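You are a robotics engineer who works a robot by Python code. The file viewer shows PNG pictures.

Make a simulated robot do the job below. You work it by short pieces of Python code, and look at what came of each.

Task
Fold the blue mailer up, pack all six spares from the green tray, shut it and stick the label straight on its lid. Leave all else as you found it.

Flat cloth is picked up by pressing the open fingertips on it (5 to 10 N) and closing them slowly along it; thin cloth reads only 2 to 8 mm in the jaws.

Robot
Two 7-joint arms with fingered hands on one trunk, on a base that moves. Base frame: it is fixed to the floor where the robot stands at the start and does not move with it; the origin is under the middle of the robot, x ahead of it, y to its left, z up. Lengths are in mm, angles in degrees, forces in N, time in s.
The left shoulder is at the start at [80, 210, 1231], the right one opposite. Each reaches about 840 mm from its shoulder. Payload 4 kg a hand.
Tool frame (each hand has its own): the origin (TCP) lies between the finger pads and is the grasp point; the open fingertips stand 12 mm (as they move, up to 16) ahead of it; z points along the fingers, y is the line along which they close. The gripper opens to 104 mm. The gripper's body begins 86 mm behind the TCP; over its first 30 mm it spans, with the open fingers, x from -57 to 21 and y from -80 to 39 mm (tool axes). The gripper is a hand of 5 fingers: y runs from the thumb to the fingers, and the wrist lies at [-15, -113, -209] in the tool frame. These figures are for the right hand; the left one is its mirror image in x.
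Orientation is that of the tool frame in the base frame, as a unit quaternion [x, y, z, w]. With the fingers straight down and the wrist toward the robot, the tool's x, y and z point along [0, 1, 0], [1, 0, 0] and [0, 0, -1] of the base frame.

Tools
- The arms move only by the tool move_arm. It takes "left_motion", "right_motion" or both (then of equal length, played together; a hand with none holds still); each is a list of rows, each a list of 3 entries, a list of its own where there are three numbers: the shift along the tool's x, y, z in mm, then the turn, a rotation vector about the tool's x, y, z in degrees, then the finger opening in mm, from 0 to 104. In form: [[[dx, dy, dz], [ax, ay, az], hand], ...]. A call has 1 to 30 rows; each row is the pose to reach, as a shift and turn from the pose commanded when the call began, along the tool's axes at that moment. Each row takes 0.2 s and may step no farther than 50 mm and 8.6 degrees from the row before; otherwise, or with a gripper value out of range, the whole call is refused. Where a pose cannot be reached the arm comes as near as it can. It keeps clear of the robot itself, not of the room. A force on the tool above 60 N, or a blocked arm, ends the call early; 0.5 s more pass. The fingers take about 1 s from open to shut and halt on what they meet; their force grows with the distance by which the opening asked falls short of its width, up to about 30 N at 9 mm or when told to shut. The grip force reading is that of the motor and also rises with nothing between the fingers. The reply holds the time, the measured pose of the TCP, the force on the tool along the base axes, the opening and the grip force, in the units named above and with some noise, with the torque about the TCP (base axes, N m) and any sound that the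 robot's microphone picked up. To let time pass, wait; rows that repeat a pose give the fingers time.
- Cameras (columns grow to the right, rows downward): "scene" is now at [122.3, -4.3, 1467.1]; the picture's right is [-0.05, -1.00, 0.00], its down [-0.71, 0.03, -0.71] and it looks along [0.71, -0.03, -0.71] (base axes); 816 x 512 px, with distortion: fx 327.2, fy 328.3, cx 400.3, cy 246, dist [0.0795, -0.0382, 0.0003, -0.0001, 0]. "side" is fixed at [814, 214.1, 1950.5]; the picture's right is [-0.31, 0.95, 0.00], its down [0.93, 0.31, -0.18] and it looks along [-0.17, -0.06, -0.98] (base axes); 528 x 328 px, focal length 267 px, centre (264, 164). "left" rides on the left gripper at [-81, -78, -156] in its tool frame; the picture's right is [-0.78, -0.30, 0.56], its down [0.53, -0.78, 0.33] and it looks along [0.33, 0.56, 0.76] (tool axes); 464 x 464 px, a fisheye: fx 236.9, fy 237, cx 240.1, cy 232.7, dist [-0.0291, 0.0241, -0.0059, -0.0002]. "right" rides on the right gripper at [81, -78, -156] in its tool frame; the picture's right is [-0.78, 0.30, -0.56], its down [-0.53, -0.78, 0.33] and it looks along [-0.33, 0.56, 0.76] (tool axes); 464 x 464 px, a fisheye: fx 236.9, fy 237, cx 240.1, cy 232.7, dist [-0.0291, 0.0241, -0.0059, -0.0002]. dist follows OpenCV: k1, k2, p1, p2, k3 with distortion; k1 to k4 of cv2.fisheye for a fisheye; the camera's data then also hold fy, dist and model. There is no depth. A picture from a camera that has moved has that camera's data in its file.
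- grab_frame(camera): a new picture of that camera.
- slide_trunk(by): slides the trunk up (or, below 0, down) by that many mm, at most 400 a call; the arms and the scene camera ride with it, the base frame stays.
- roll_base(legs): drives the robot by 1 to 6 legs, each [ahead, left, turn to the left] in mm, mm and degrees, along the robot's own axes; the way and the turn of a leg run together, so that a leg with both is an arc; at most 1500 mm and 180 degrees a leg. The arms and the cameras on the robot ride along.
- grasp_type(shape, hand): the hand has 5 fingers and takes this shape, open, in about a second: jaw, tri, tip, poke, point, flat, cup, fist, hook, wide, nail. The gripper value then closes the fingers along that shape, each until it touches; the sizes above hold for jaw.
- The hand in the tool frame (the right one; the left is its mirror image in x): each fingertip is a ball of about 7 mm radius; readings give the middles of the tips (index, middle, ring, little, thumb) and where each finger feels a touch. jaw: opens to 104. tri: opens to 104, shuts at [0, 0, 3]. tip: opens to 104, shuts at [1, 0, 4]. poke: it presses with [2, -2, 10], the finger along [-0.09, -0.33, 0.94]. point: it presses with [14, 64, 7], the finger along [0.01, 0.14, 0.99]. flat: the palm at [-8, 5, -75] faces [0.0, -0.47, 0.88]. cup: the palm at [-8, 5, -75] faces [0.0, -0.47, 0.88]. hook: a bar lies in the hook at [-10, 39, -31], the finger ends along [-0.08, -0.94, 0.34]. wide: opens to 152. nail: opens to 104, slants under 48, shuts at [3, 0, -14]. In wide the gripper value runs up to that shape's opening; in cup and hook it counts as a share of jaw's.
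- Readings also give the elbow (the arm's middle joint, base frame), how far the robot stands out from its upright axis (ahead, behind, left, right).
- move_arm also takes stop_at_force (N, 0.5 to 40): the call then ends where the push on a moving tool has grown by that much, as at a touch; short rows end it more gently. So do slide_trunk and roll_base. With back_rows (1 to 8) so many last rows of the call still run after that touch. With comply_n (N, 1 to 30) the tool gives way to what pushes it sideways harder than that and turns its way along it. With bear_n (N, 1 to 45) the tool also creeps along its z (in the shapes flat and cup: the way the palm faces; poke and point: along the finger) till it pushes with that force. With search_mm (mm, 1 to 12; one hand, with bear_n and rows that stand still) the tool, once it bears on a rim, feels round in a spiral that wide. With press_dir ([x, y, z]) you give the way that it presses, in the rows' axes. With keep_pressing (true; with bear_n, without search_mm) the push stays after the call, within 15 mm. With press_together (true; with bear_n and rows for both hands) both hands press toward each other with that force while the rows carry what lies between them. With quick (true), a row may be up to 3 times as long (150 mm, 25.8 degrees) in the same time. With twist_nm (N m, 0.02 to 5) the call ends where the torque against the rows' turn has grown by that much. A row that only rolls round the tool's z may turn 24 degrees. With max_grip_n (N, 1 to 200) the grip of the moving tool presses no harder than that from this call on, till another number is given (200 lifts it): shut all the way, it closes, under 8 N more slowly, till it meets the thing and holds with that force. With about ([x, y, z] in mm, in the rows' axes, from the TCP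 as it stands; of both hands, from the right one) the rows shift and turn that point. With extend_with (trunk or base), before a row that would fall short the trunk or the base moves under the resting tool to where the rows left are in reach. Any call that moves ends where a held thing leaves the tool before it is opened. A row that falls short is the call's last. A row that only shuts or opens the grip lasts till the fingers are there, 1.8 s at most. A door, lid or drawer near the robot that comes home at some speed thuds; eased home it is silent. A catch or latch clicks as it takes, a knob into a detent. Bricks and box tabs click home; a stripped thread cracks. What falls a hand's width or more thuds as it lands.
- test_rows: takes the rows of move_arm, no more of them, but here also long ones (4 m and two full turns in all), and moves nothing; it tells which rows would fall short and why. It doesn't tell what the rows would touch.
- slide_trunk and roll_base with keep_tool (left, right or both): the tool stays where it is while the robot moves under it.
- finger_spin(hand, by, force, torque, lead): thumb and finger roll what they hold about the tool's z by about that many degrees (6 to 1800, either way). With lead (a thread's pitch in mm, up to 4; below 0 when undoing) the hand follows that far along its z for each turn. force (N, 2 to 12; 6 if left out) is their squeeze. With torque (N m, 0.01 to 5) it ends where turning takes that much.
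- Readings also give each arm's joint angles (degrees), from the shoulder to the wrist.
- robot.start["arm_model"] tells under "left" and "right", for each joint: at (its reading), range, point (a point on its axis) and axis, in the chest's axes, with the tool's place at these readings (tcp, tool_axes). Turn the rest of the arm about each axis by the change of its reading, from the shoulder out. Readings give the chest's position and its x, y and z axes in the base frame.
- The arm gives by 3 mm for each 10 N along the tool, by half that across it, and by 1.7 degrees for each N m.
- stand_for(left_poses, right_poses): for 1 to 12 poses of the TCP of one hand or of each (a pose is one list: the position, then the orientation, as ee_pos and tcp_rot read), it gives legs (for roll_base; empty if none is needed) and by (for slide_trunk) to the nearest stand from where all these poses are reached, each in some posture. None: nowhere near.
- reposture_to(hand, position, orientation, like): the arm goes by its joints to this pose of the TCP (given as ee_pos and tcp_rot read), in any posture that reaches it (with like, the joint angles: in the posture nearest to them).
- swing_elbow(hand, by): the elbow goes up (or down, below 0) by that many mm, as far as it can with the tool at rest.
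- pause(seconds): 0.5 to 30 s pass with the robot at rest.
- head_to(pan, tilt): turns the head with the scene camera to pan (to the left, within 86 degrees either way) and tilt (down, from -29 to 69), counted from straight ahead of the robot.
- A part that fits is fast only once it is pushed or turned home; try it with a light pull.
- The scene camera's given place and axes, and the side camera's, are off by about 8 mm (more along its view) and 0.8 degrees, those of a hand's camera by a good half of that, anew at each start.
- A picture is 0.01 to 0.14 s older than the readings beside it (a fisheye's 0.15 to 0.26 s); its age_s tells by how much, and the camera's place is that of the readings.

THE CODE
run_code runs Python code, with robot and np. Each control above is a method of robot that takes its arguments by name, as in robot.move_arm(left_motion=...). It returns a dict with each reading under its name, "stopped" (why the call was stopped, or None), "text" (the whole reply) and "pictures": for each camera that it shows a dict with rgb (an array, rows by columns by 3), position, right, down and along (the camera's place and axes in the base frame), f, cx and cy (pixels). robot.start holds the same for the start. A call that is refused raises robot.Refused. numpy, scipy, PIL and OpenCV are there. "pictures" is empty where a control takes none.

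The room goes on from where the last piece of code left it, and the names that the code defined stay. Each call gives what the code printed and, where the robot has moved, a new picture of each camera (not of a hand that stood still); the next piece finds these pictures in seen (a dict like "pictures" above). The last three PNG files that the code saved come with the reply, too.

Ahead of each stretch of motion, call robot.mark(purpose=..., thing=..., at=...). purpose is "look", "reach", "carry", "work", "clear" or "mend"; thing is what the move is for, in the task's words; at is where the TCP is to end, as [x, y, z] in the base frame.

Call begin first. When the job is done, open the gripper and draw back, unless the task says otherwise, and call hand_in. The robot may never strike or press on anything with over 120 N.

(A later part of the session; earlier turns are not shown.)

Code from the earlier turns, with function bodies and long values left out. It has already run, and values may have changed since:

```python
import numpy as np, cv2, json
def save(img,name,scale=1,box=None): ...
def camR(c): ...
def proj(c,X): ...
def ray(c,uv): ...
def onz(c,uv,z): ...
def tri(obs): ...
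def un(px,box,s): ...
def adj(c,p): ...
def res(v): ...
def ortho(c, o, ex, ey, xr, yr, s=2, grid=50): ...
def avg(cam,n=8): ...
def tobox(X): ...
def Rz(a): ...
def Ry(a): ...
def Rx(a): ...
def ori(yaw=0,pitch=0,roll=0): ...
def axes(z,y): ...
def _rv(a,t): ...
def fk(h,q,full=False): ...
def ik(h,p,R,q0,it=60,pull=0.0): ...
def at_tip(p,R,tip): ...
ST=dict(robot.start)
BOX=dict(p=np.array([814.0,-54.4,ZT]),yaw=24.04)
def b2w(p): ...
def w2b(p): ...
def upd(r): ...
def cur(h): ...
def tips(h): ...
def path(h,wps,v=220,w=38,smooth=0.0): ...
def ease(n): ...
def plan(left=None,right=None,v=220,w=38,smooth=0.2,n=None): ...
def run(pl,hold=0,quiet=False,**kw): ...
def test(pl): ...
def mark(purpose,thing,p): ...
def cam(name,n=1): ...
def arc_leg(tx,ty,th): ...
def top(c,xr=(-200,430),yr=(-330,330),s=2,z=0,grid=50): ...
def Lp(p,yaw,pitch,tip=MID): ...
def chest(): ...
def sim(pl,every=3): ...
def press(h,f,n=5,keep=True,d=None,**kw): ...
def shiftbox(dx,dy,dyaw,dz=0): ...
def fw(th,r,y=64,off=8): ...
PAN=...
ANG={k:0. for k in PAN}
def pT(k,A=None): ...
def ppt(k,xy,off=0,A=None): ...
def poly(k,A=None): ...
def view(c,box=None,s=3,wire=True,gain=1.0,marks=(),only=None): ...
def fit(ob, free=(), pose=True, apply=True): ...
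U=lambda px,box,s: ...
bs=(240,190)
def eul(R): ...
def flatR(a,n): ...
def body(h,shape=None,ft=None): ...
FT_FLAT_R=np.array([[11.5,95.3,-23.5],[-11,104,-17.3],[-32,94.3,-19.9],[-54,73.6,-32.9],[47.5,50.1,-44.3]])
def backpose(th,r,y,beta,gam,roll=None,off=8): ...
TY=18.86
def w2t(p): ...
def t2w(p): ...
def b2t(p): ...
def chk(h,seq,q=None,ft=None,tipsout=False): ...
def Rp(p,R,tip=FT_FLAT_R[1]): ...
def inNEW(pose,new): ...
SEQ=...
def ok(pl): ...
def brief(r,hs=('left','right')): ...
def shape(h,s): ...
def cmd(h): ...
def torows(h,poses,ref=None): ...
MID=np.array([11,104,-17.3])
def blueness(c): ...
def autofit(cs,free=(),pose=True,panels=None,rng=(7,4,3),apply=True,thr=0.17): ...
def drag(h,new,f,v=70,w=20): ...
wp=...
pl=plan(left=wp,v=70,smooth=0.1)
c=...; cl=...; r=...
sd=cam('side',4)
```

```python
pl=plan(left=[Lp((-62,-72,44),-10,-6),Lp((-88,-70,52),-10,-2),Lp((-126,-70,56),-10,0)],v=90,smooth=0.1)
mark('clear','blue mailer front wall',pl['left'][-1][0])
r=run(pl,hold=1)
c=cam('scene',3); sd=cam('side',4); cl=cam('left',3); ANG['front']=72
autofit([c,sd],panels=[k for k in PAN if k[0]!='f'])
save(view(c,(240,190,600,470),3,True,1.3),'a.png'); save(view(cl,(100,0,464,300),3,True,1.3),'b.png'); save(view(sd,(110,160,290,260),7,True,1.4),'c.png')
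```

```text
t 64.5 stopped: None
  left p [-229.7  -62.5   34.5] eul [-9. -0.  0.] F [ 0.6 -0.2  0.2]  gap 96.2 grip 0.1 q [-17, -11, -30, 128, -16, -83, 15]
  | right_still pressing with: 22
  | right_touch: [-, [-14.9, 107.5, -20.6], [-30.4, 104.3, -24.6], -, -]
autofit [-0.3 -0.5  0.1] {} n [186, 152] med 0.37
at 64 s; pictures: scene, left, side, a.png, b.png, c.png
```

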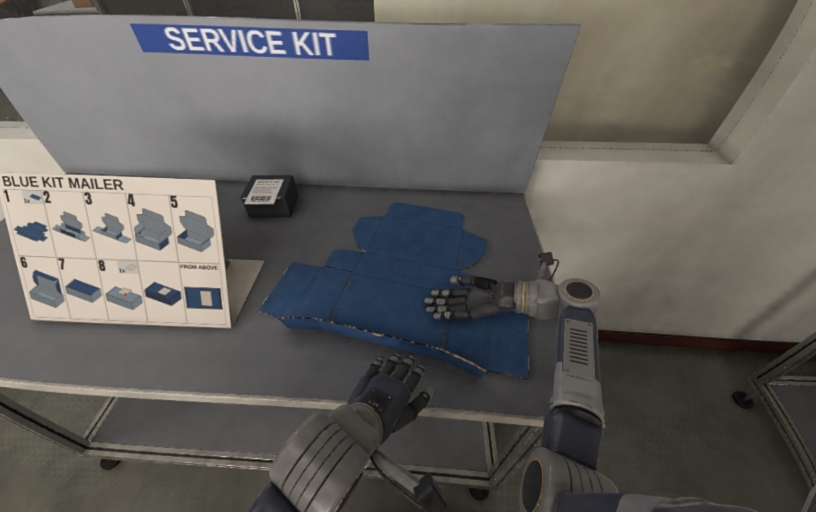

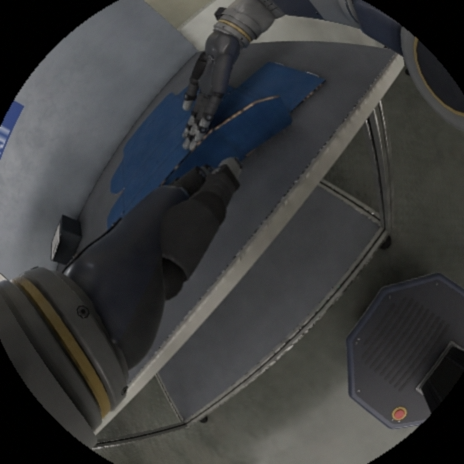

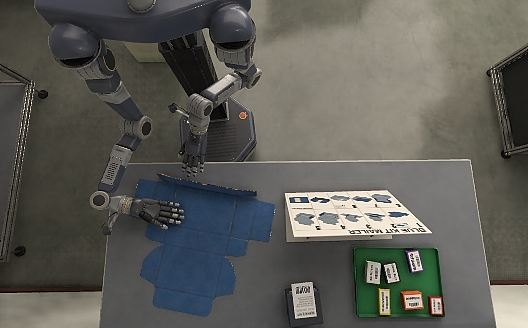

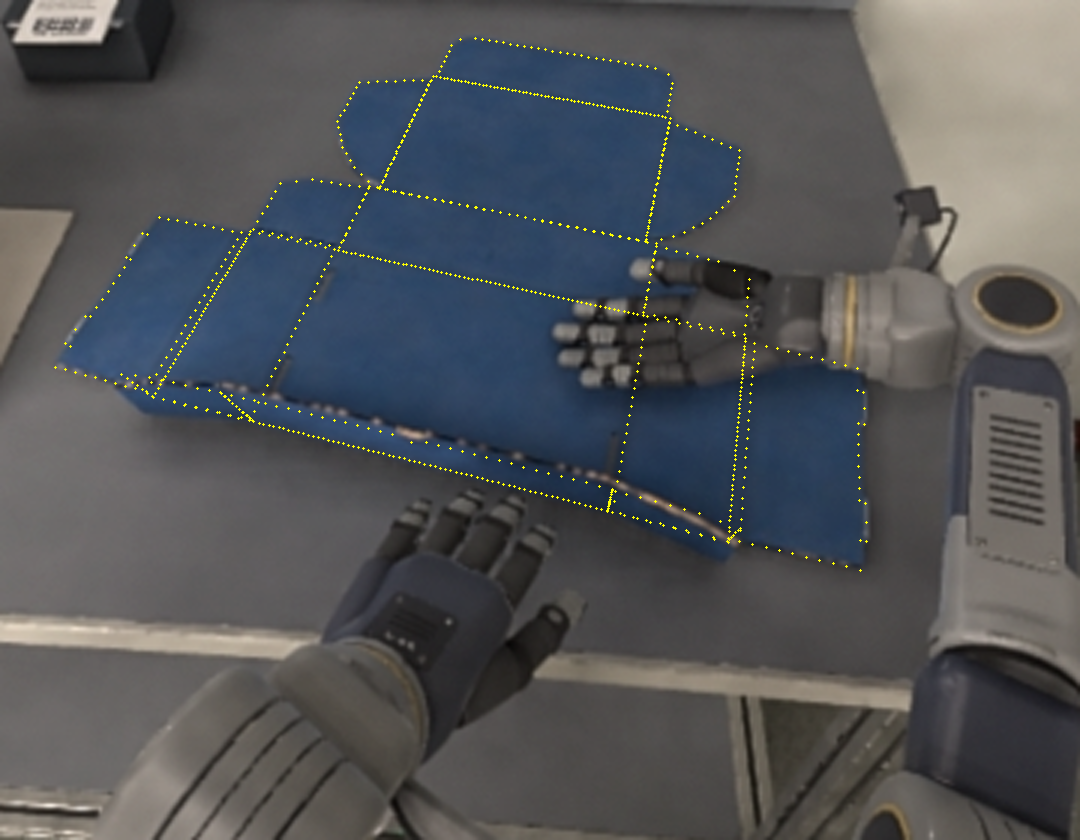

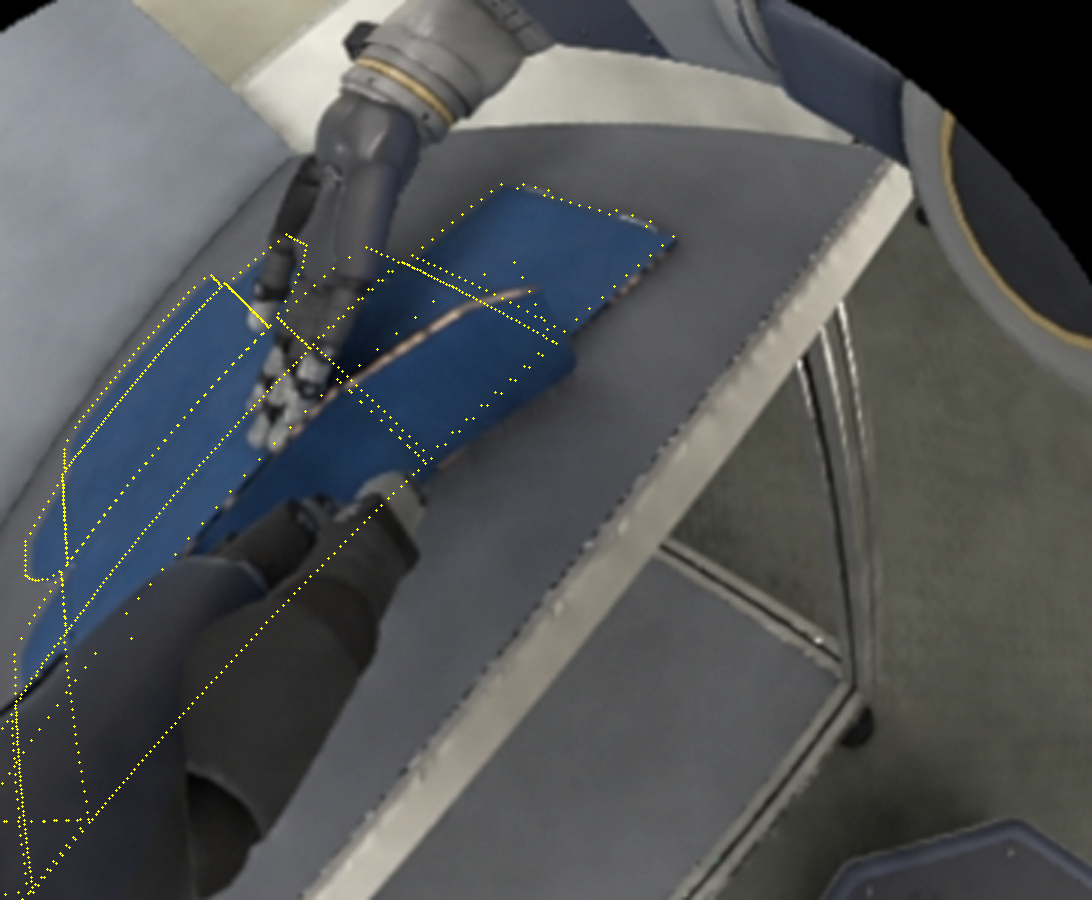

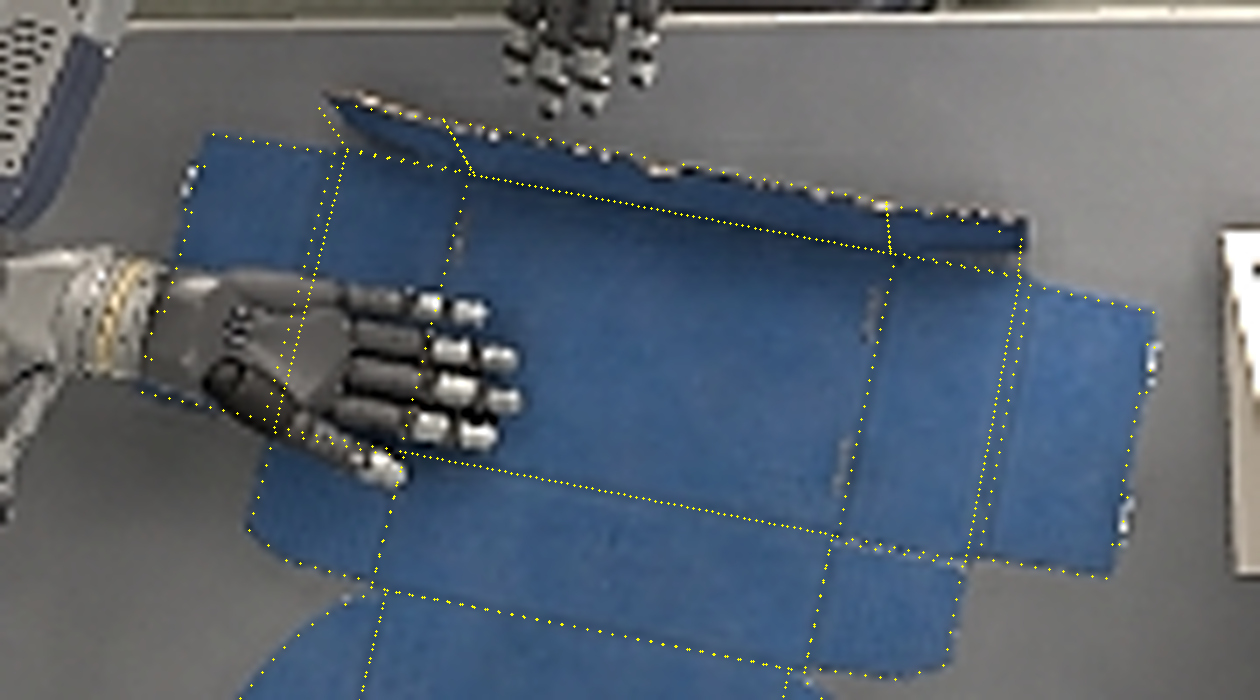

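```python
ANG.update(front=73.5,fearL=-10,fearR=-10)
Rg=ori(0,16); pg=np.array([-93,-88,38.])
pl=plan(left=[((-200,-68,66),ori(-7,4)),(pg-Rg[:,2]*66,Rg)],v=170,smooth=0.2)
for p,R,g in pl['left']: print((p+R@MID).round(0),(p+R@[-47,50,-44]).round(0),end='; ')
if ok(pl):
    mark('reach','blue mailer front wall',pg)
    r=run(pl,quiet=True); shape('left','jaw')
    r=run(plan(left=[(pg-Rg[:,2]*25,Rg,60),(pg,Rg,30)],v=100))
    r=run(plan(left=[(pg,Rg,0)],n=1),hold=2,max_grip_n=28); print(tips('left'))
```

```text
[-116.  -69.   64.] [-178. -118.   90.]; [-95. -70.  87.] [-158. -121.  109.]; [-73. -72. 106.] [-135. -125.  126.]; [-50. -74. 123.] [-111. -129.  139.]; [-26. -76. 139.] [ -86. -133.  152.]; [-16. -77. 147.] [ -75. -135.  158.]; t 69.5 stopped: None
  left p [-94.5 -88.1  38.1] eul [-0. 16. -0.] F [-0.1 -0.5 -0.6]  gap 29.6 grip 0.0 q [-18, 5, -32, 107, -27, -67, 35]
  | right_still pressing with: 22
  | right_touch: [-, [-13.3, 108.3, -19.9], -, -, -]
t 70.6 stopped: None
  left p [-92.6 -87.7  38.7] eul [-0. 16. -0.] F [1.  0.5 0.8] ('meanF', array([ 0.2, -0.1,  0.3])) gap 1.7 grip 0.1 q [-18, 6, -32, 107, -26, -67, 35]
  | left_touch: [[-6.3, -0.2, 5.1], -, [27.3, -0.3, 1.4], -, [0.5, -2.5, 3.2]]
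  | right_still pressing with: 22
  | right_touch: [-, [-12.8, 108.2, -16.4], [-28.9, 105.3, -22.6], -, -]
[[ -86.1  -94.3   36.5]
 [ -83.5  -76.6   37. ]
 [ -85.7  -60.3   39.6]
 [ -88.9  -44.2   52. ]
 [-102.3  -87.8   32.6]]
at 71 s; pictures: scene, left, side
```

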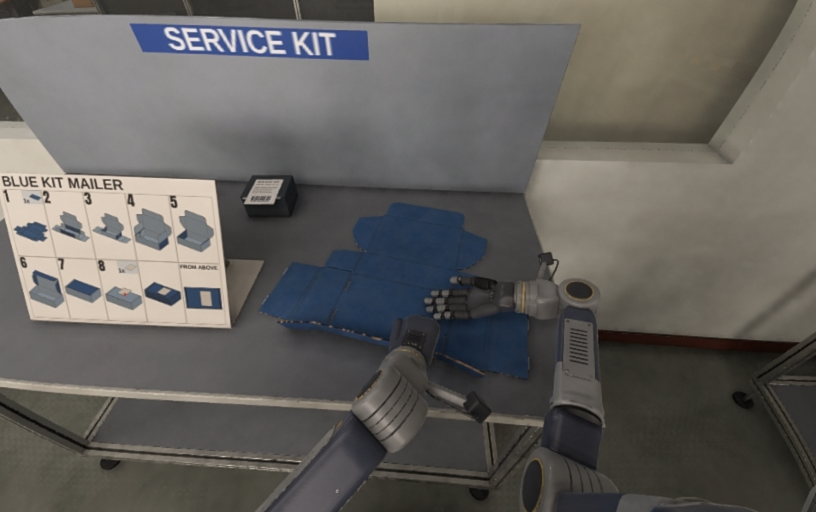

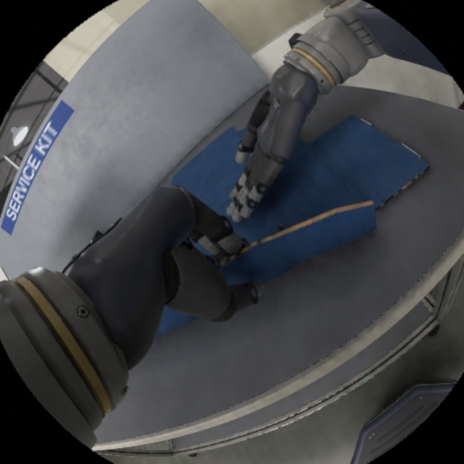

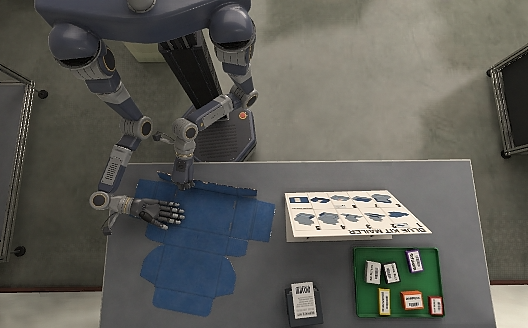

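```python
SH=dict(p=t2w((118-8,165+215,0)),yaw=TY-21)
W2=(SEQ[0][0]+[0,0,22],SEQ[0][1])
p,R=cur('right')
pl=plan(right=[(p+[0,-12,32],R),inNEW(W2,SH)],v=180,smooth=0.2)
if ok(pl):
    mark('clear','blue mailer base',pl['right'][-1][0])
    r=run(pl); brief(r,('left',))
```

```text
t 73.4 stopped: None
  right p [   8.7 -311.2  136.1] eul [ 47. -49. 147.] F [0.5 1.2 0. ]  gap 95.9 grip 0.1 q [30, 19, 30, 72, 79, -114, 67]
  | left_touch: [[-7.5, 0.3, 5.7], [10.3, 0.1, 3.4], [27.1, -0.8, 0.2], [43.2, -2.5, -11.2], [-0.6, -3.1, 2.4]]
t 73.4 stopped: None
  left p [-92.8 -88.2  36.7] eul [-0. 16. -0.] F [ 0.1 -1.   1.5]  gap 0.0 grip 27.8 q [-18, 6, -32, 107, -26, -67, 34]
  | left_touch: [[-7.5, 0.3, 5.7], [10.3, 0.1, 3.4], [27.1, -0.8, 0.2], [43.2, -2.5, -11.2], [-0.6, -3.1, 2.4]]
at 73 s; pictures: scene, right, side
```

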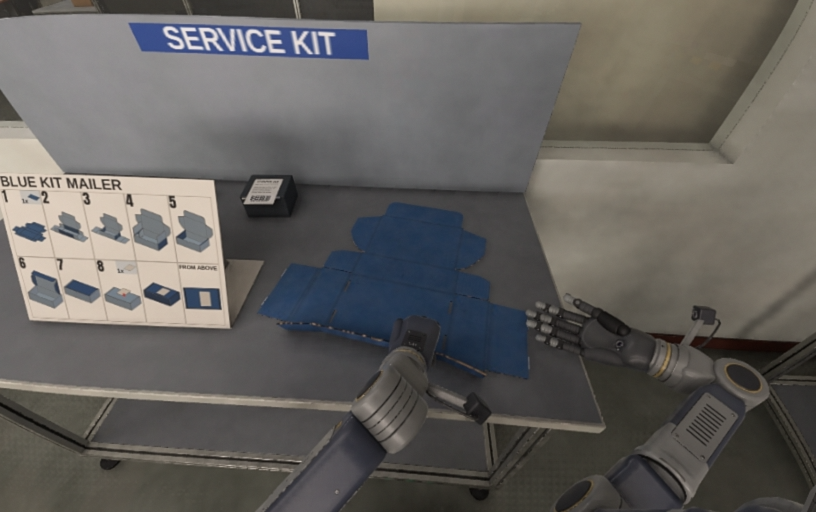

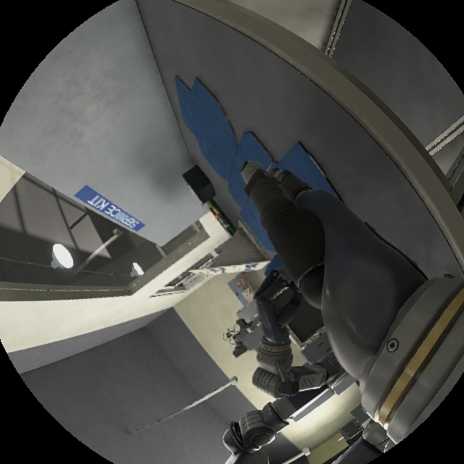

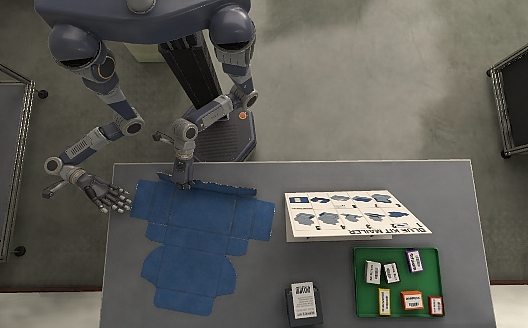

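```python
p,R=cur('left')
tg=inNEW((p+[0,0,6],R),SH)
pl=plan(left=[(p+[-6,0,6],R),tg],v=90,w=15,smooth=0.2)
if ok(pl):
    mark('carry','blue mailer',tg[0])
    r=run(pl,hold=2); BOX.update(SH)
    c=cam('scene',3); sd=cam('side',3)
    autofit([c,sd],panels=[k for k in PAN if k[0]!='f'],rng=(12,7,4,3)); print(b2t((0,0,0)),BOX['yaw']-TY); brief(r,('left',))
    save(view(c,(240,190,620,480),2.5,True,1.3),'a.png')
```

```text
t 75.5 stopped: None
  left p [-189.9  -84.2   42.2] eul [-10.  16.  -0.] F [-0.1 -0.1 -0.5] ('meanF', array([ 0.1, -0.4, -0.1])) gap 0.0 grip 28.1 q [-17, -17, -32, 124, -26, -59, 19]
  | left_touch: [[-7.1, 1.7, 4.4], [11.1, -1.2, 2.9], [25.7, -3.0, 0.2], -, [0.1, -3.1, 2.1]]
autofit [-9.5  8.1  6.7] {} n [173, 168] med 0.47
[104.1 391.    0. ] -14.285427828717111
t 75.5 stopped: None
  left p [-92.1 -85.3  42.2] eul [-7. 16. -0.] F [-0.1 -0.1 -0.5] ('meanF', array([ 0.1, -0.4, -0.1])) gap 0.0 grip 28.1 q [-17, -17, -32, 124, -26, -59, 19]
  | left_touch: [[-7.1, 1.7, 4.4], [11.1, -1.2, 2.9], [25.7, -3.0, 0.2], -, [0.1, -3.1, 2.1]]
at 75 s; pictures: scene, left, side, a.png
```

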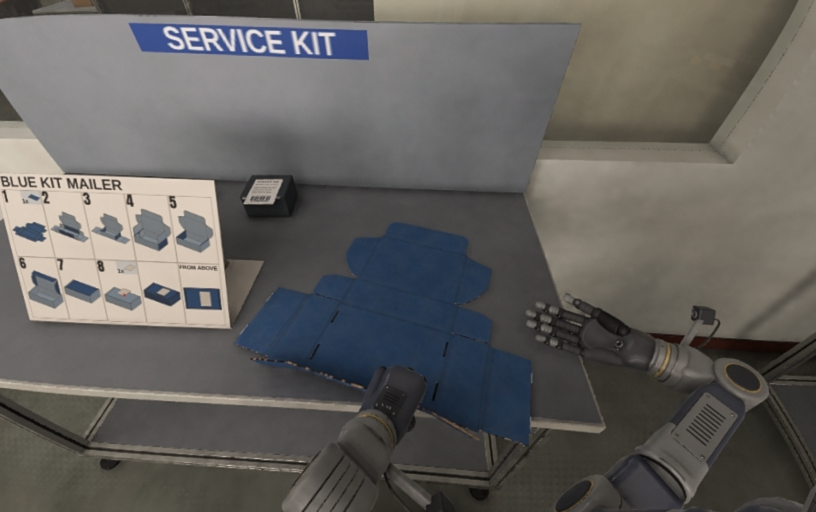

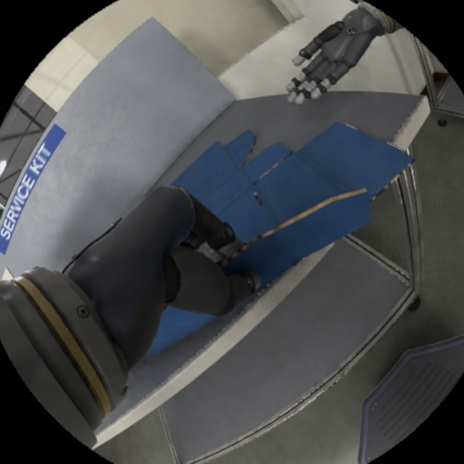

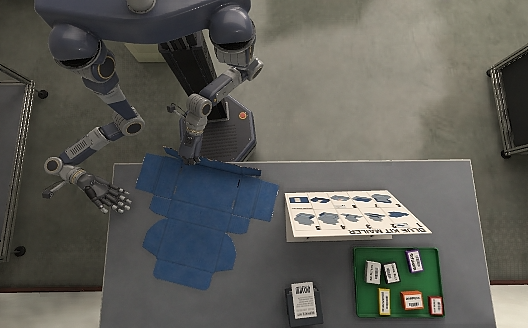

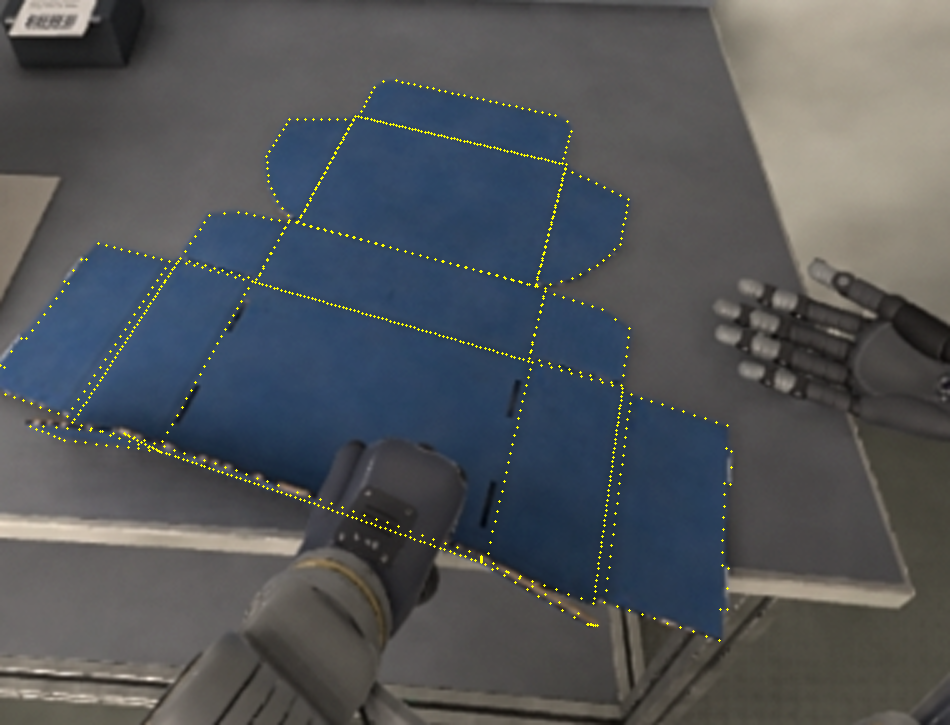

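```python
def base_to(dep,lat,head=None,carry=False,**kw):
    x,y,h0=ST['robot x, y, heading']; t=t2w((dep,lat,0)); head=h0 if head is None else head+TY
    leg=arc_leg(t[0],t[1],head); print('leg',leg)
    r=upd(robot.roll_base(legs=[leg],**kw)); x1,y1,h1=ST['robot x, y, heading']
    if carry:
        d=Rz(h1-h0)@(BOX['p']-[x,y,0]); BOX['p']=d+[x1,y1,0]; BOX['yaw']+=h1-h0
    print('robot',w2t((x1,y1,853))[:2],h1-TY); brief(r); return r
mark('carry','blue mailer',w2b(np.array(ST['left_ee_pos'])+Rz(TY)@np.array([6,-236,0])))
r=base_to(-326,90,carry=True)
c=cam('scene',3); sd=cam('side',3)
save(view(c,(240,150,660,480),2.5,True,1.3),'a.png')
```

```text
leg [-18.412373969703182, -235.84040665227286, 0.0]
robot [-326.8   92.3] 5.84
t 77.7 stopped: None
  left p [-91.7 -86.5  42.5] eul [-7. 16.  0.] F [-0.5 -0.2 -0.1]  gap 0.0 grip 28.0 q [-17, -17, -32, 124, -25, -59, 19]
  right p [ 120.1 -300.4  135.5] eul [ 50. -50. 146.] F [-0.6 -0.1  0. ]  gap 95.9 grip 0.0 q [30, 19, 30, 72, 79, -114, 67]
  | left_touch: [[-6.5, 3.8, 4.7], [8.0, -2.3, 2.3], -, -, [0.0, -2.2, 3.2]]
at 78 s; pictures: scene, right, left, side, a.png
```

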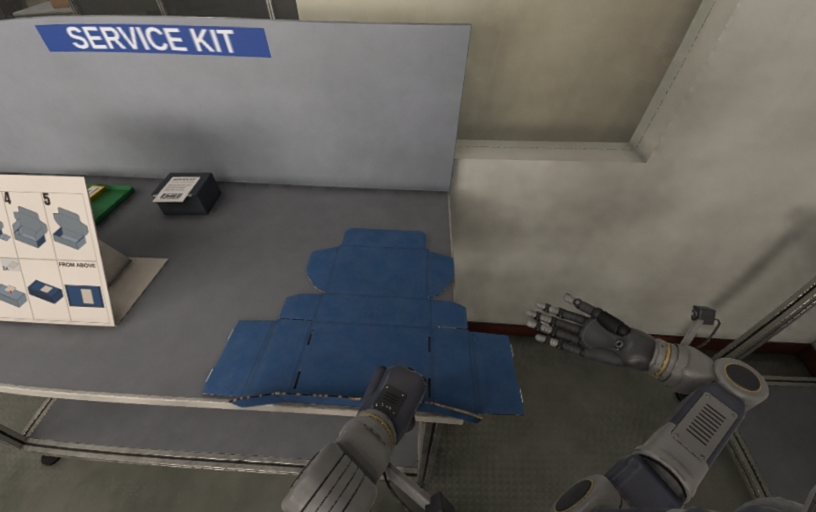

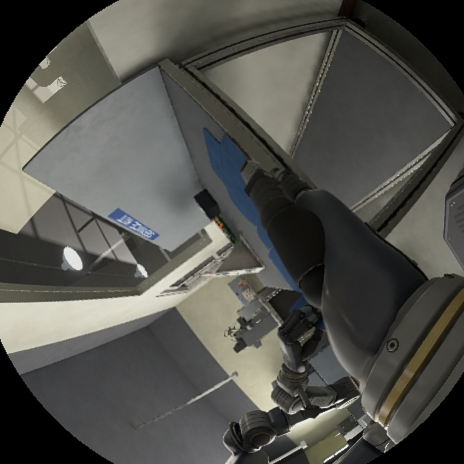

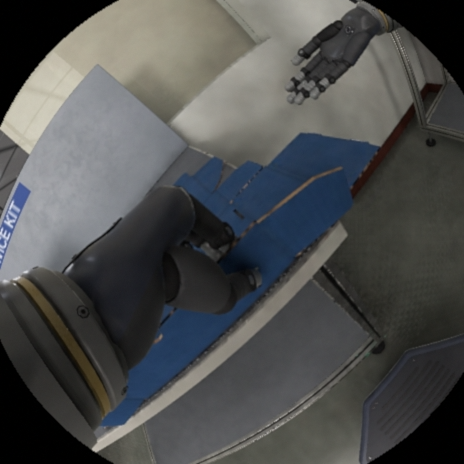

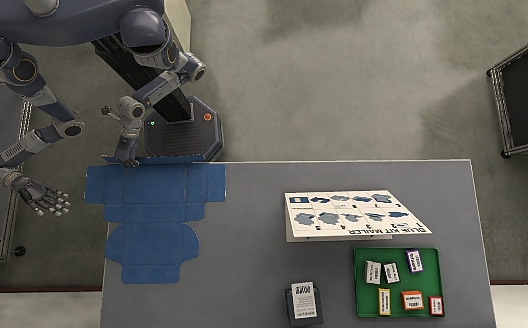

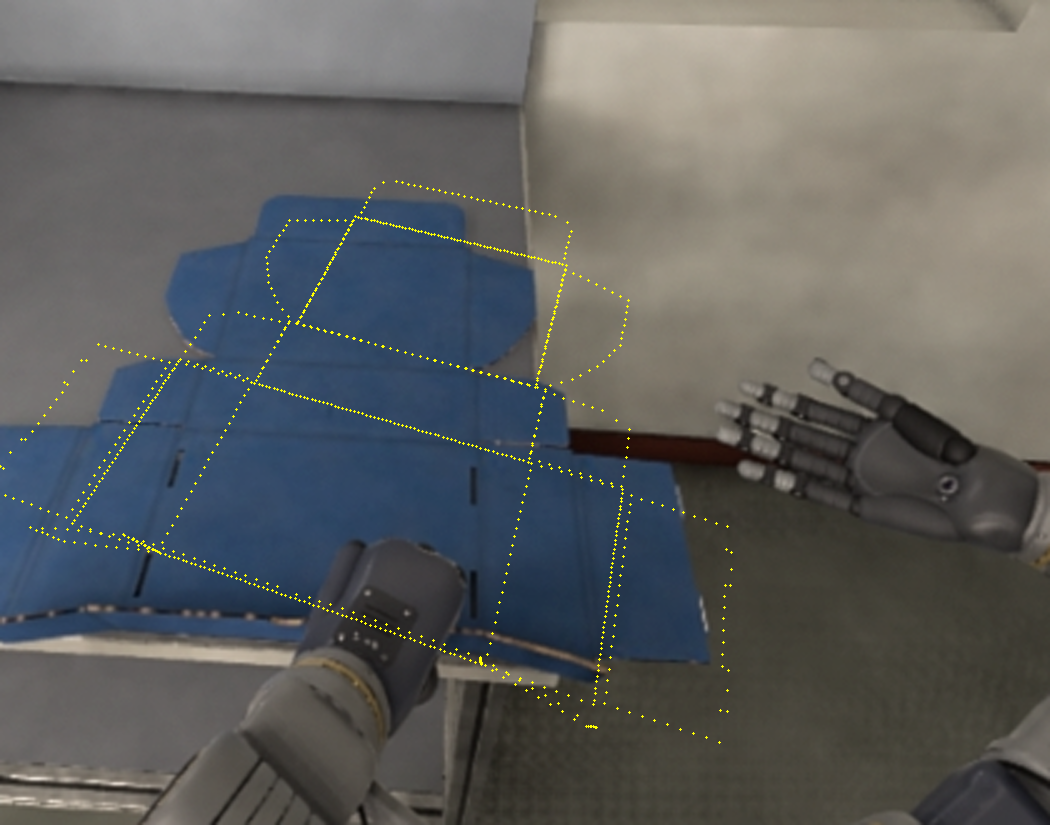

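```python
def spin_about(pt,a):
    w=b2w(pt); w[2]=BOX['p'][2]; BOX['p']=w+Rz(a)@(BOX['p']-w); BOX['yaw']+=a
spin_about((-90,-86,0),14)
NF=[k for k in PAN if k[0]!='f']
autofit([c,sd],panels=NF,rng=(12,7,4,3)); print(b2t((0,0,0)),BOX['yaw']-TY); brief(r,('left',))
p,R=cur('left'); a=-18-(BOX['yaw']-TY)
pl=plan(left=[(p+[8,0,0],Rz(a)@R)],w=12)
print(a)
if ok(pl):
    mark('carry','blue mailer',p+[8,0,0])
    r=run(pl,hold=2); shiftbox(8,0,0); spin_about((-90,-86,0),a)
    c=cam('scene',3); sd=cam('side',3)
    autofit([c,sd],panels=NF,rng=(12,7,4,3)); print(b2t((0,0,0)),BOX['yaw']-TY); brief(r,('left',))
    save(view(c,(200,150,660,480),2.3,True,1.3),'a.png')
```

```text
autofit [-3.9  0.9  0.5] {} n [175, 165] med 0.32
[ 87.6 181.4   0. ] 0.12927015553269783
t 77.7 stopped: None
  left p [-88.6 -86.1  42.5] eul [-22.  16.   0.] F [-0.5 -0.  -0.1]  gap 0.0 grip 28.0 q [-17, -17, -32, 124, -25, -59, 19]
  | left_touch: [[-6.5, 3.8, 4.7], [8.0, -2.3, 2.3], -, -, [0.0, -2.2, 3.2]]
-18.129270155532698
t 80.7 stopped: None
  left p [-84.1 -84.   43.9] eul [-39.  16.   0.] F [-0.3  0.  -0.9] ('meanF', array([ 0.3,  0.5, -0.4])) gap 0.0 grip 27.7 q [-18, -15, -17, 124, 7, -58, -14]
  | left_touch: [[-7.1, 4.7, 5.1], [8.7, -1.7, 2.8], [25.2, -6.1, -2.2], -, [0.0, -1.6, 3.6]]
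autofit [ 3.1 -3.6 -2.9] {} n [184, 178] med 0.35
[119.8 144.8   0. ] -20.900266686526685
t 80.7 stopped: None
  left p [-91.5 -85.9  43.9] eul [-18.  16.   0.] F [-0.3 -0.1 -0.9] ('meanF', array([ 0.1,  0.5, -0.4])) gap 0.0 grip 27.7 q [-18, -15, -17, 124, 7, -58, -14]
  | left_touch: [[-7.1, 4.7, 5.1], [8.7, -1.7, 2.8], [25.2, -6.1, -2.2], -, [0.0, -1.6, 3.6]]
at 81 s; pictures: scene, left, side, a.png
```

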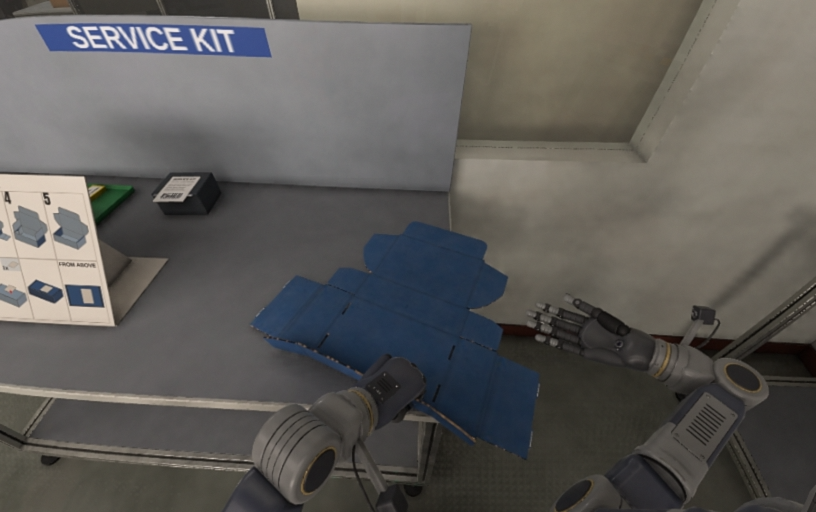

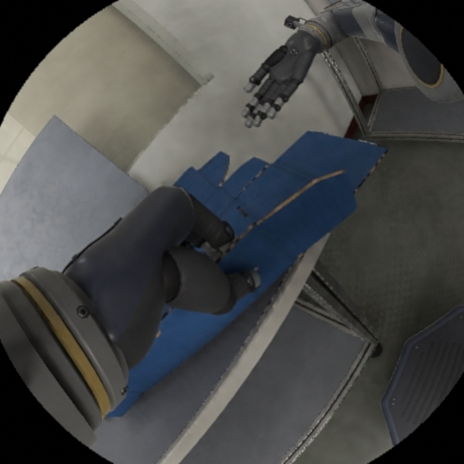

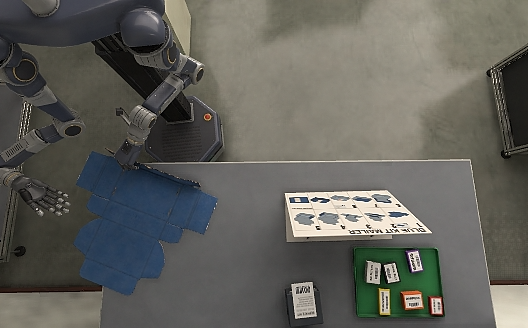

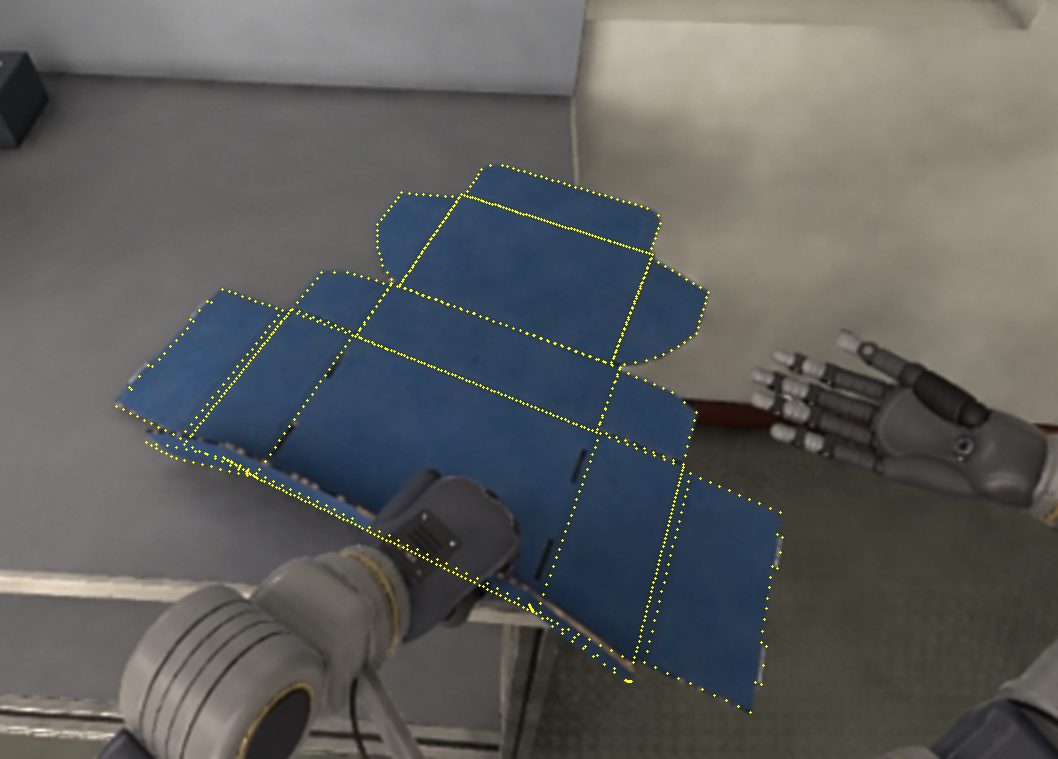

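```python
print(tips('right'))
FTR=np.array(ST['right_fingertips']); print(FTR)
Rlow=flatR((.06,1,-.26),(0,0,1))
SEQ=[Rp((160,-240,-32),flatR((.12,1,-.3),(-.1,0,1))),Rp((156,-114,-36),Rlow)]
FOLD=[Rp((155,-113,-6),Rlow),backpose(14,73,-111,-13,-2,10),backpose(28,71,-108,-10,3,24)]+[backpose(th,r_,-106,b,g,ro) for th,r_,b,g,ro in [(45,68,-4,12,40),(65,65,3,18,60),(90,62,12,20,86),(112,59,17,20,108),(134,57,22,20,126)]]
chk('right',SEQ+FOLD,ft=FT_FLAT_R,tipsout=True)
B=body('right',ft=FT_FLAT_R)
for p,R in SEQ+FOLD: print(min(round(float((p+R@x)[0]-r_)) for x,r_,n in B if (p+R@x)[2]-r_<3) if any((p+R@x)[2]-r_<3 for x,r_,n in B) else None, [b2t(x).round(0).tolist() for x in p+FT_FLAT_R[[1,2,3]]@R.T])
```

```text
[[ 187.5 -246.5   52.9]
 [ 169.8 -234.3   40.3]
 [ 147.  -239.9   39.5]
 [ 119.5 -260.2   42. ]
 [ 202.7 -290.1   81.2]]
[[ 11.4  96.4 -24.1]
 [-10.8 106.2 -18.8]
 [-31.7  95.6 -21.4]
 [-54.1  72.9 -33.9]
 [ 40.4  56.7 -46.9]]
0 [49, 28, 7, 35, 83, -114, 58] err 0 0 elb [-118. -402.  103.] wr [ 128. -528.  -15.] low -72 wrist
    tips [[181.0, -252.0, -28.0], [160.0, -240.0, -32.0], [138.0, -247.0, -29.0], [113.0, -269.0, -26.0], [211.0, -302.0, -7.0]]
1 [37, 22, -7, 40, 101, -97, 63] err 0 0 elb [-139. -378.   92.] wr [ 135. -403.  -30.] low -86 wrist
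    tips [[178.0, -126.0, -35.0], [156.0, -114.0, -36.0], [135.0, -122.0, -31.0], [111.0, -144.0, -27.0], [211.0, -175.0, -19.0]]
2 [41, 20, -11, 50, 103, -95, 70] err 0 0 elb [-153. -382.   88.] wr [ 134. -402.    0.] low -56 wrist
    tips [[177.0, -125.0, -5.0], [155.0, -113.0, -6.0], [134.0, -121.0, -1.0], [110.0, -143.0, 3.0], [210.0, -174.0, 11.0]]
3 [43, 21, -16, 50, 107, -97, 61] err 0 0 elb [-148. -389.   90.] wr [ 140. -401.    6.] low -50 wrist
    tips [[175.0, -122.0, 15.0], [154.0, -111.0, 10.0], [132.0, -119.0, 11.0], [109.0, -143.0, 10.0], [207.0, -171.0, 35.0]]
4 [45, 26, -24, 45, 110, -102, 47] err 0 0 elb [-124. -402.  100.] wr [ 165. -397.   15.] low -41 wrist
    tips [[168.0, -117.0, 36.0], [147.0, -108.0, 26.0], [127.0, -118.0, 22.0], [107.0, -144.0, 15.0], [199.0, -164.0, 62.0]]
5 [44, 36, -36, 38, 114, -109, 32] err 0 0 elb [ -79. -420.  126.] wr [ 208. -387.   42.] low -14 wrist
    tips [[154.0, -112.0, 58.0], [135.0, -106.0, 42.0], [119.0, -120.0, 33.0], [106.0, -148.0, 22.0], [184.0, -153.0, 92.0]]
6 [48, 42, -51, 43, 117, -110, 19] err 0 0 elb [ -59. -443.  147.] wr [ 227. -372.   86.] low 21 little
    tips [[130.0, -109.0, 76.0], [116.0, -106.0, 56.0], [106.0, -122.0, 42.0], [102.0, -152.0, 29.0], [154.0, -145.0, 119.0]]
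7 [57, 47, -68, 57, 117, -104, 4] err 0 0 elb [ -57. -480.  166.] wr [ 216. -355.  140.] low 25 little
    tips [[94.0, -108.0, 86.0], [89.0, -106.0, 62.0], [88.0, -123.0, 46.0], [93.0, -152.0, 33.0], [104.0, -142.0, 136.0]]
8 [66, 49, -79, 74, 111, -94, -6] err 0 0 elb [ -71. -516.  178.] wr [ 176. -345.  180.] low 25 little
    tips [[63.0, -108.0, 82.0], [66.0, -106.0, 58.0], [72.0, -123.0, 42.0], [84.0, -152.0, 33.0], [58.0, -141.0, 134.0]]
9 [73, 51, -87, 88, 103, -85, -11] err 0 0 elb [ -85. -539.  187.] wr [ 133. -333.  206.] low 22 little
    tips [[37.0, -107.0, 69.0], [47.0, -106.0, 47.0], [58.0, -123.0, 34.0], [74.0, -151.0, 30.0], [20.0, -139.0, 118.0]]
72 [[184.0, -136.0, -32.0], [161.0, -135.0, -29.0], [130.0, -146.0, -26.0]]
79 [[225.0, -17.0, -36.0], [202.0, -17.0, -31.0], [172.0, -30.0, -27.0]]
78 [[224.0, -16.0, -6.0], [202.0, -15.0, -1.0], [172.0, -28.0, 3.0]]
84 [[224.0, -14.0, 10.0], [201.0, -14.0, 11.0], [171.0, -27.0, 10.0]]
107 [[219.0, -9.0, 26.0], [196.0, -11.0, 22.0], [169.0, -28.0, 15.0]]
152 [[208.0, -2.0, 42.0], [188.0, -9.0, 33.0], [166.0, -31.0, 22.0]]
None [[190.0, 5.0, 56.0], [175.0, -7.0, 42.0], [161.0, -33.0, 29.0]]
None [[165.0, 14.0, 62.0], [158.0, -1.0, 46.0], [152.0, -31.0, 33.0]]
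None [[144.0, 22.0, 58.0], [143.0, 5.0, 42.0], [144.0, -27.0, 33.0]]
None [[126.0, 29.0, 47.0], [130.0, 10.0, 34.0], [135.0, -22.0, 30.0]]
at 81 s; pictures: none, as the robot has not moved
```

```python
SEQ=[Rp((163,-224,8),flatR((.22,1,-.38),(-.2,0,1))),Rp((161,-218,-33),flatR((.16,1,-.3),(-.05,0,1))),Rp((156,-114,-37),Rlow)]
p,R=cur('left')
pl=plan(left=[(p+[0,0,-6],ori(-12,15),0,30),((-92,-84,34),ori(-4,10),60),((-93,-82,17),ori(0,-1),104)],right=SEQ,v=130,smooth=0.15)
if ok(pl):
    mark('reach','blue mailer back wall',SEQ[-1][0])
    r=run(pl); r=press('left',22,6); print(tips('left'),tips('right'))
    c=cam('scene',3); sd=cam('side',3)
    autofit([c,sd],panels=NF); print(b2t((0,0,0)),BOX['yaw']-TY)
    save(view(c,(200,150,660,480),2.3,True,1.3),'a.png')
```

```text
t 83.1 stopped: None
  left p [-90.5 -83.   15.4] eul [ 0. -1.  0.] F [-0.3  0.1  0.5]  gap 94.7 grip 0.1 q [-18, -2, -30, 117, -13, -81, 19]
  right p [ 164.1 -179.9   46.9] eul [  86.  -43. -180.] F [-0.3 -0.8  0. ]  gap 95.9 grip 0.0 q [19, 23, 29, 41, 82, -104, 63]
t 84.9 stopped: None
  left p [-88.6 -82.4   8.2] eul [0. 2. 0.] F [-7.1 -1.1 21.7] ('meanF', array([-3.5,  0.2, 14.1])) gap 103.0 grip 0.0 q [-17, -5, -30, 117, -15, -75, 18]
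  | left_still pressing with: 22
  | left_touch: [-, [8.1, 59.7, 12.5], -, -, -]
[[ -29.3  -88.1    7.2]
 [ -31.8  -70.     6.7]
 [ -29.5  -55.5   11.2]
 [ -33.5  -38.8   30.3]
 [-148.2  -82.6    4. ]] [[ 176.3 -127.7  -35.2]
 [ 154.8 -115.6  -38. ]
 [ 133.4 -123.8  -32.8]
 [ 109.4 -147.5  -26.5]
 [ 202.4 -174.1  -24.9]]
autofit [ 1.2 -0.4 -0.7] {} n [163, 156] med 0.35
[120.8 144.1   0. ] -21.591721345798597
at 85 s; pictures: scene, right, left, side, a.png
```

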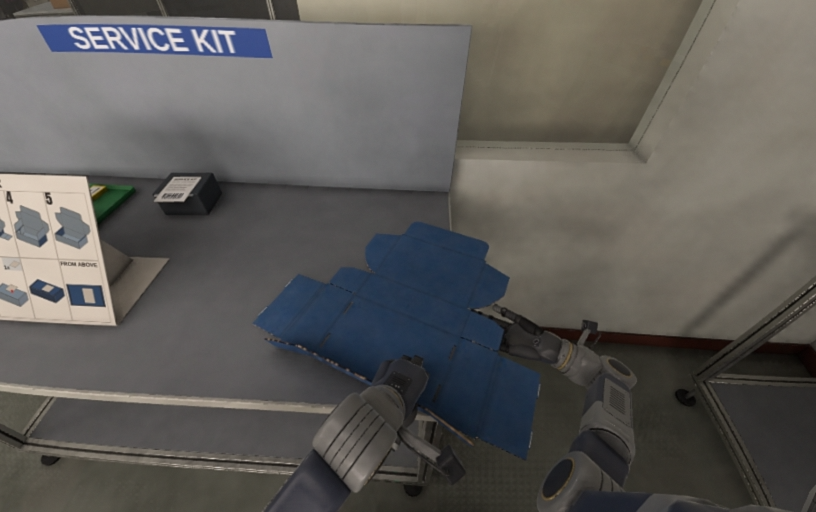

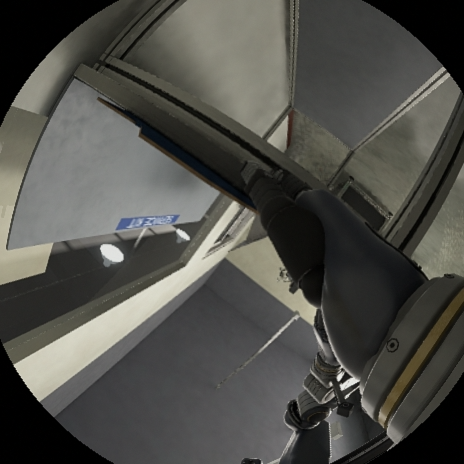

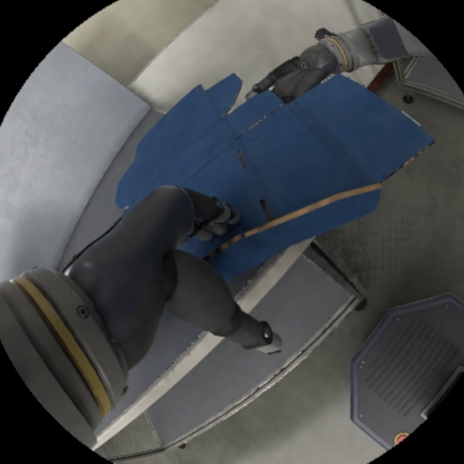

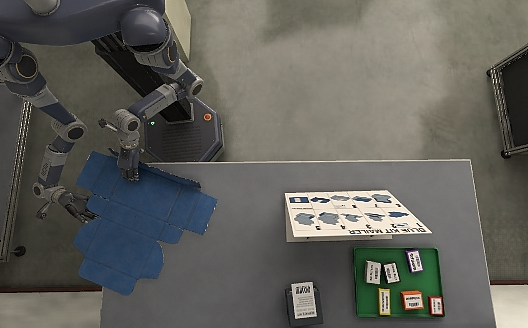

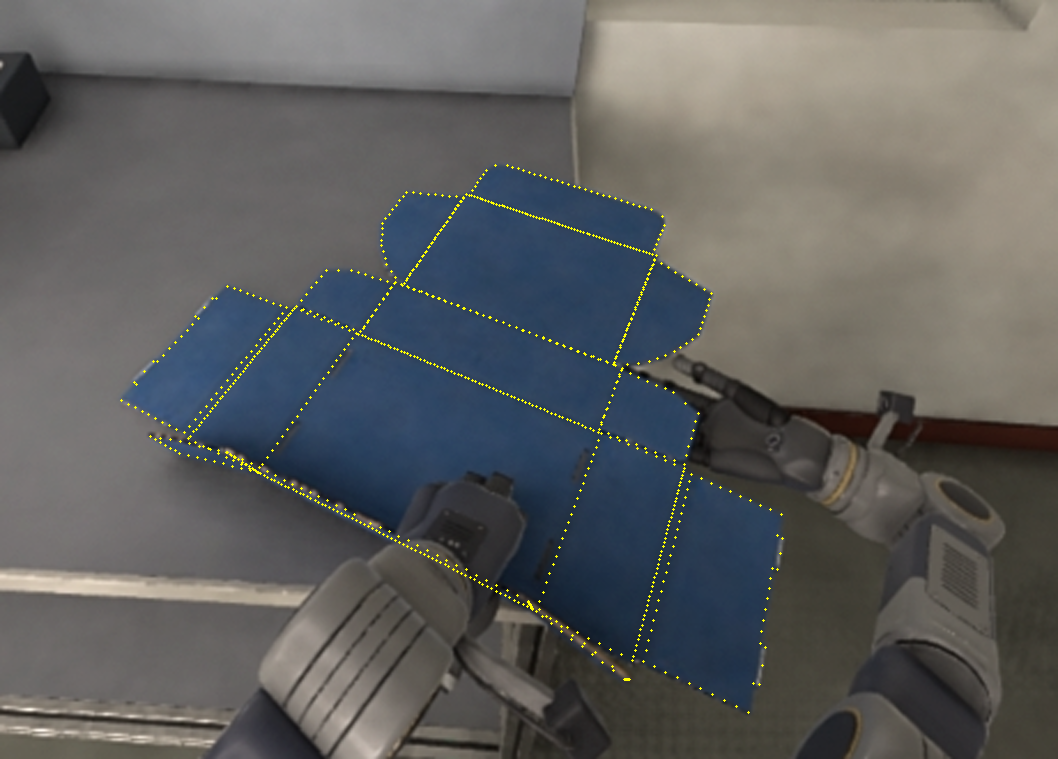

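```python
pl=plan(right=FOLD[:5],v=85,w=30,smooth=0.12)
if ok(pl):
    mark('work','blue mailer back wall',FOLD[-1][0])
    r=run(pl,hold=2); print(tips('right'))
    c=cam('scene',3); sd=cam('side',3); ANG['back']=62
    autofit([c,sd],('back','lid'),panels=NF); print(b2t((0,0,0)),BOX['yaw']-TY)
    save(view(c,(200,100,660,480),2.2,True,1.3),'a.png')
```

```text
t 88.6 stopped: None
  right p [  84.5 -184.9  115.2] eul [ 74. -27. 112.] F [ 4.6 -1.1 -1.9] ('meanF', array([ 4.1, -0.7, -1.6])) gap 95.9 grip 0.1 q [42, 38, -31, 43, 103, -115, 20]
  | left_still pressing with: 22
  | left_touch: [-, [9.7, 66.5, 11.5], -, -, -]
  | right_touch: [[10.3, 93.7, -19.6], [-11.5, 104.0, -14.7], [-32.8, 94.8, -18.8], -, -]
[[ 134.  -108.8   73. ]
 [ 121.6 -104.6   52. ]
 [ 112.9 -120.6   35.7]
 [ 107.8 -151.1   22.5]
 [ 156.6 -143.6  106.5]]
autofit [0.  0.6 0.2] {'back': 63.2, 'lid': -3.8} n [166, 143] med 0.41
[121.  144.7   0. ] -21.374728854391808
at 89 s; pictures: scene, right, side, a.png
```

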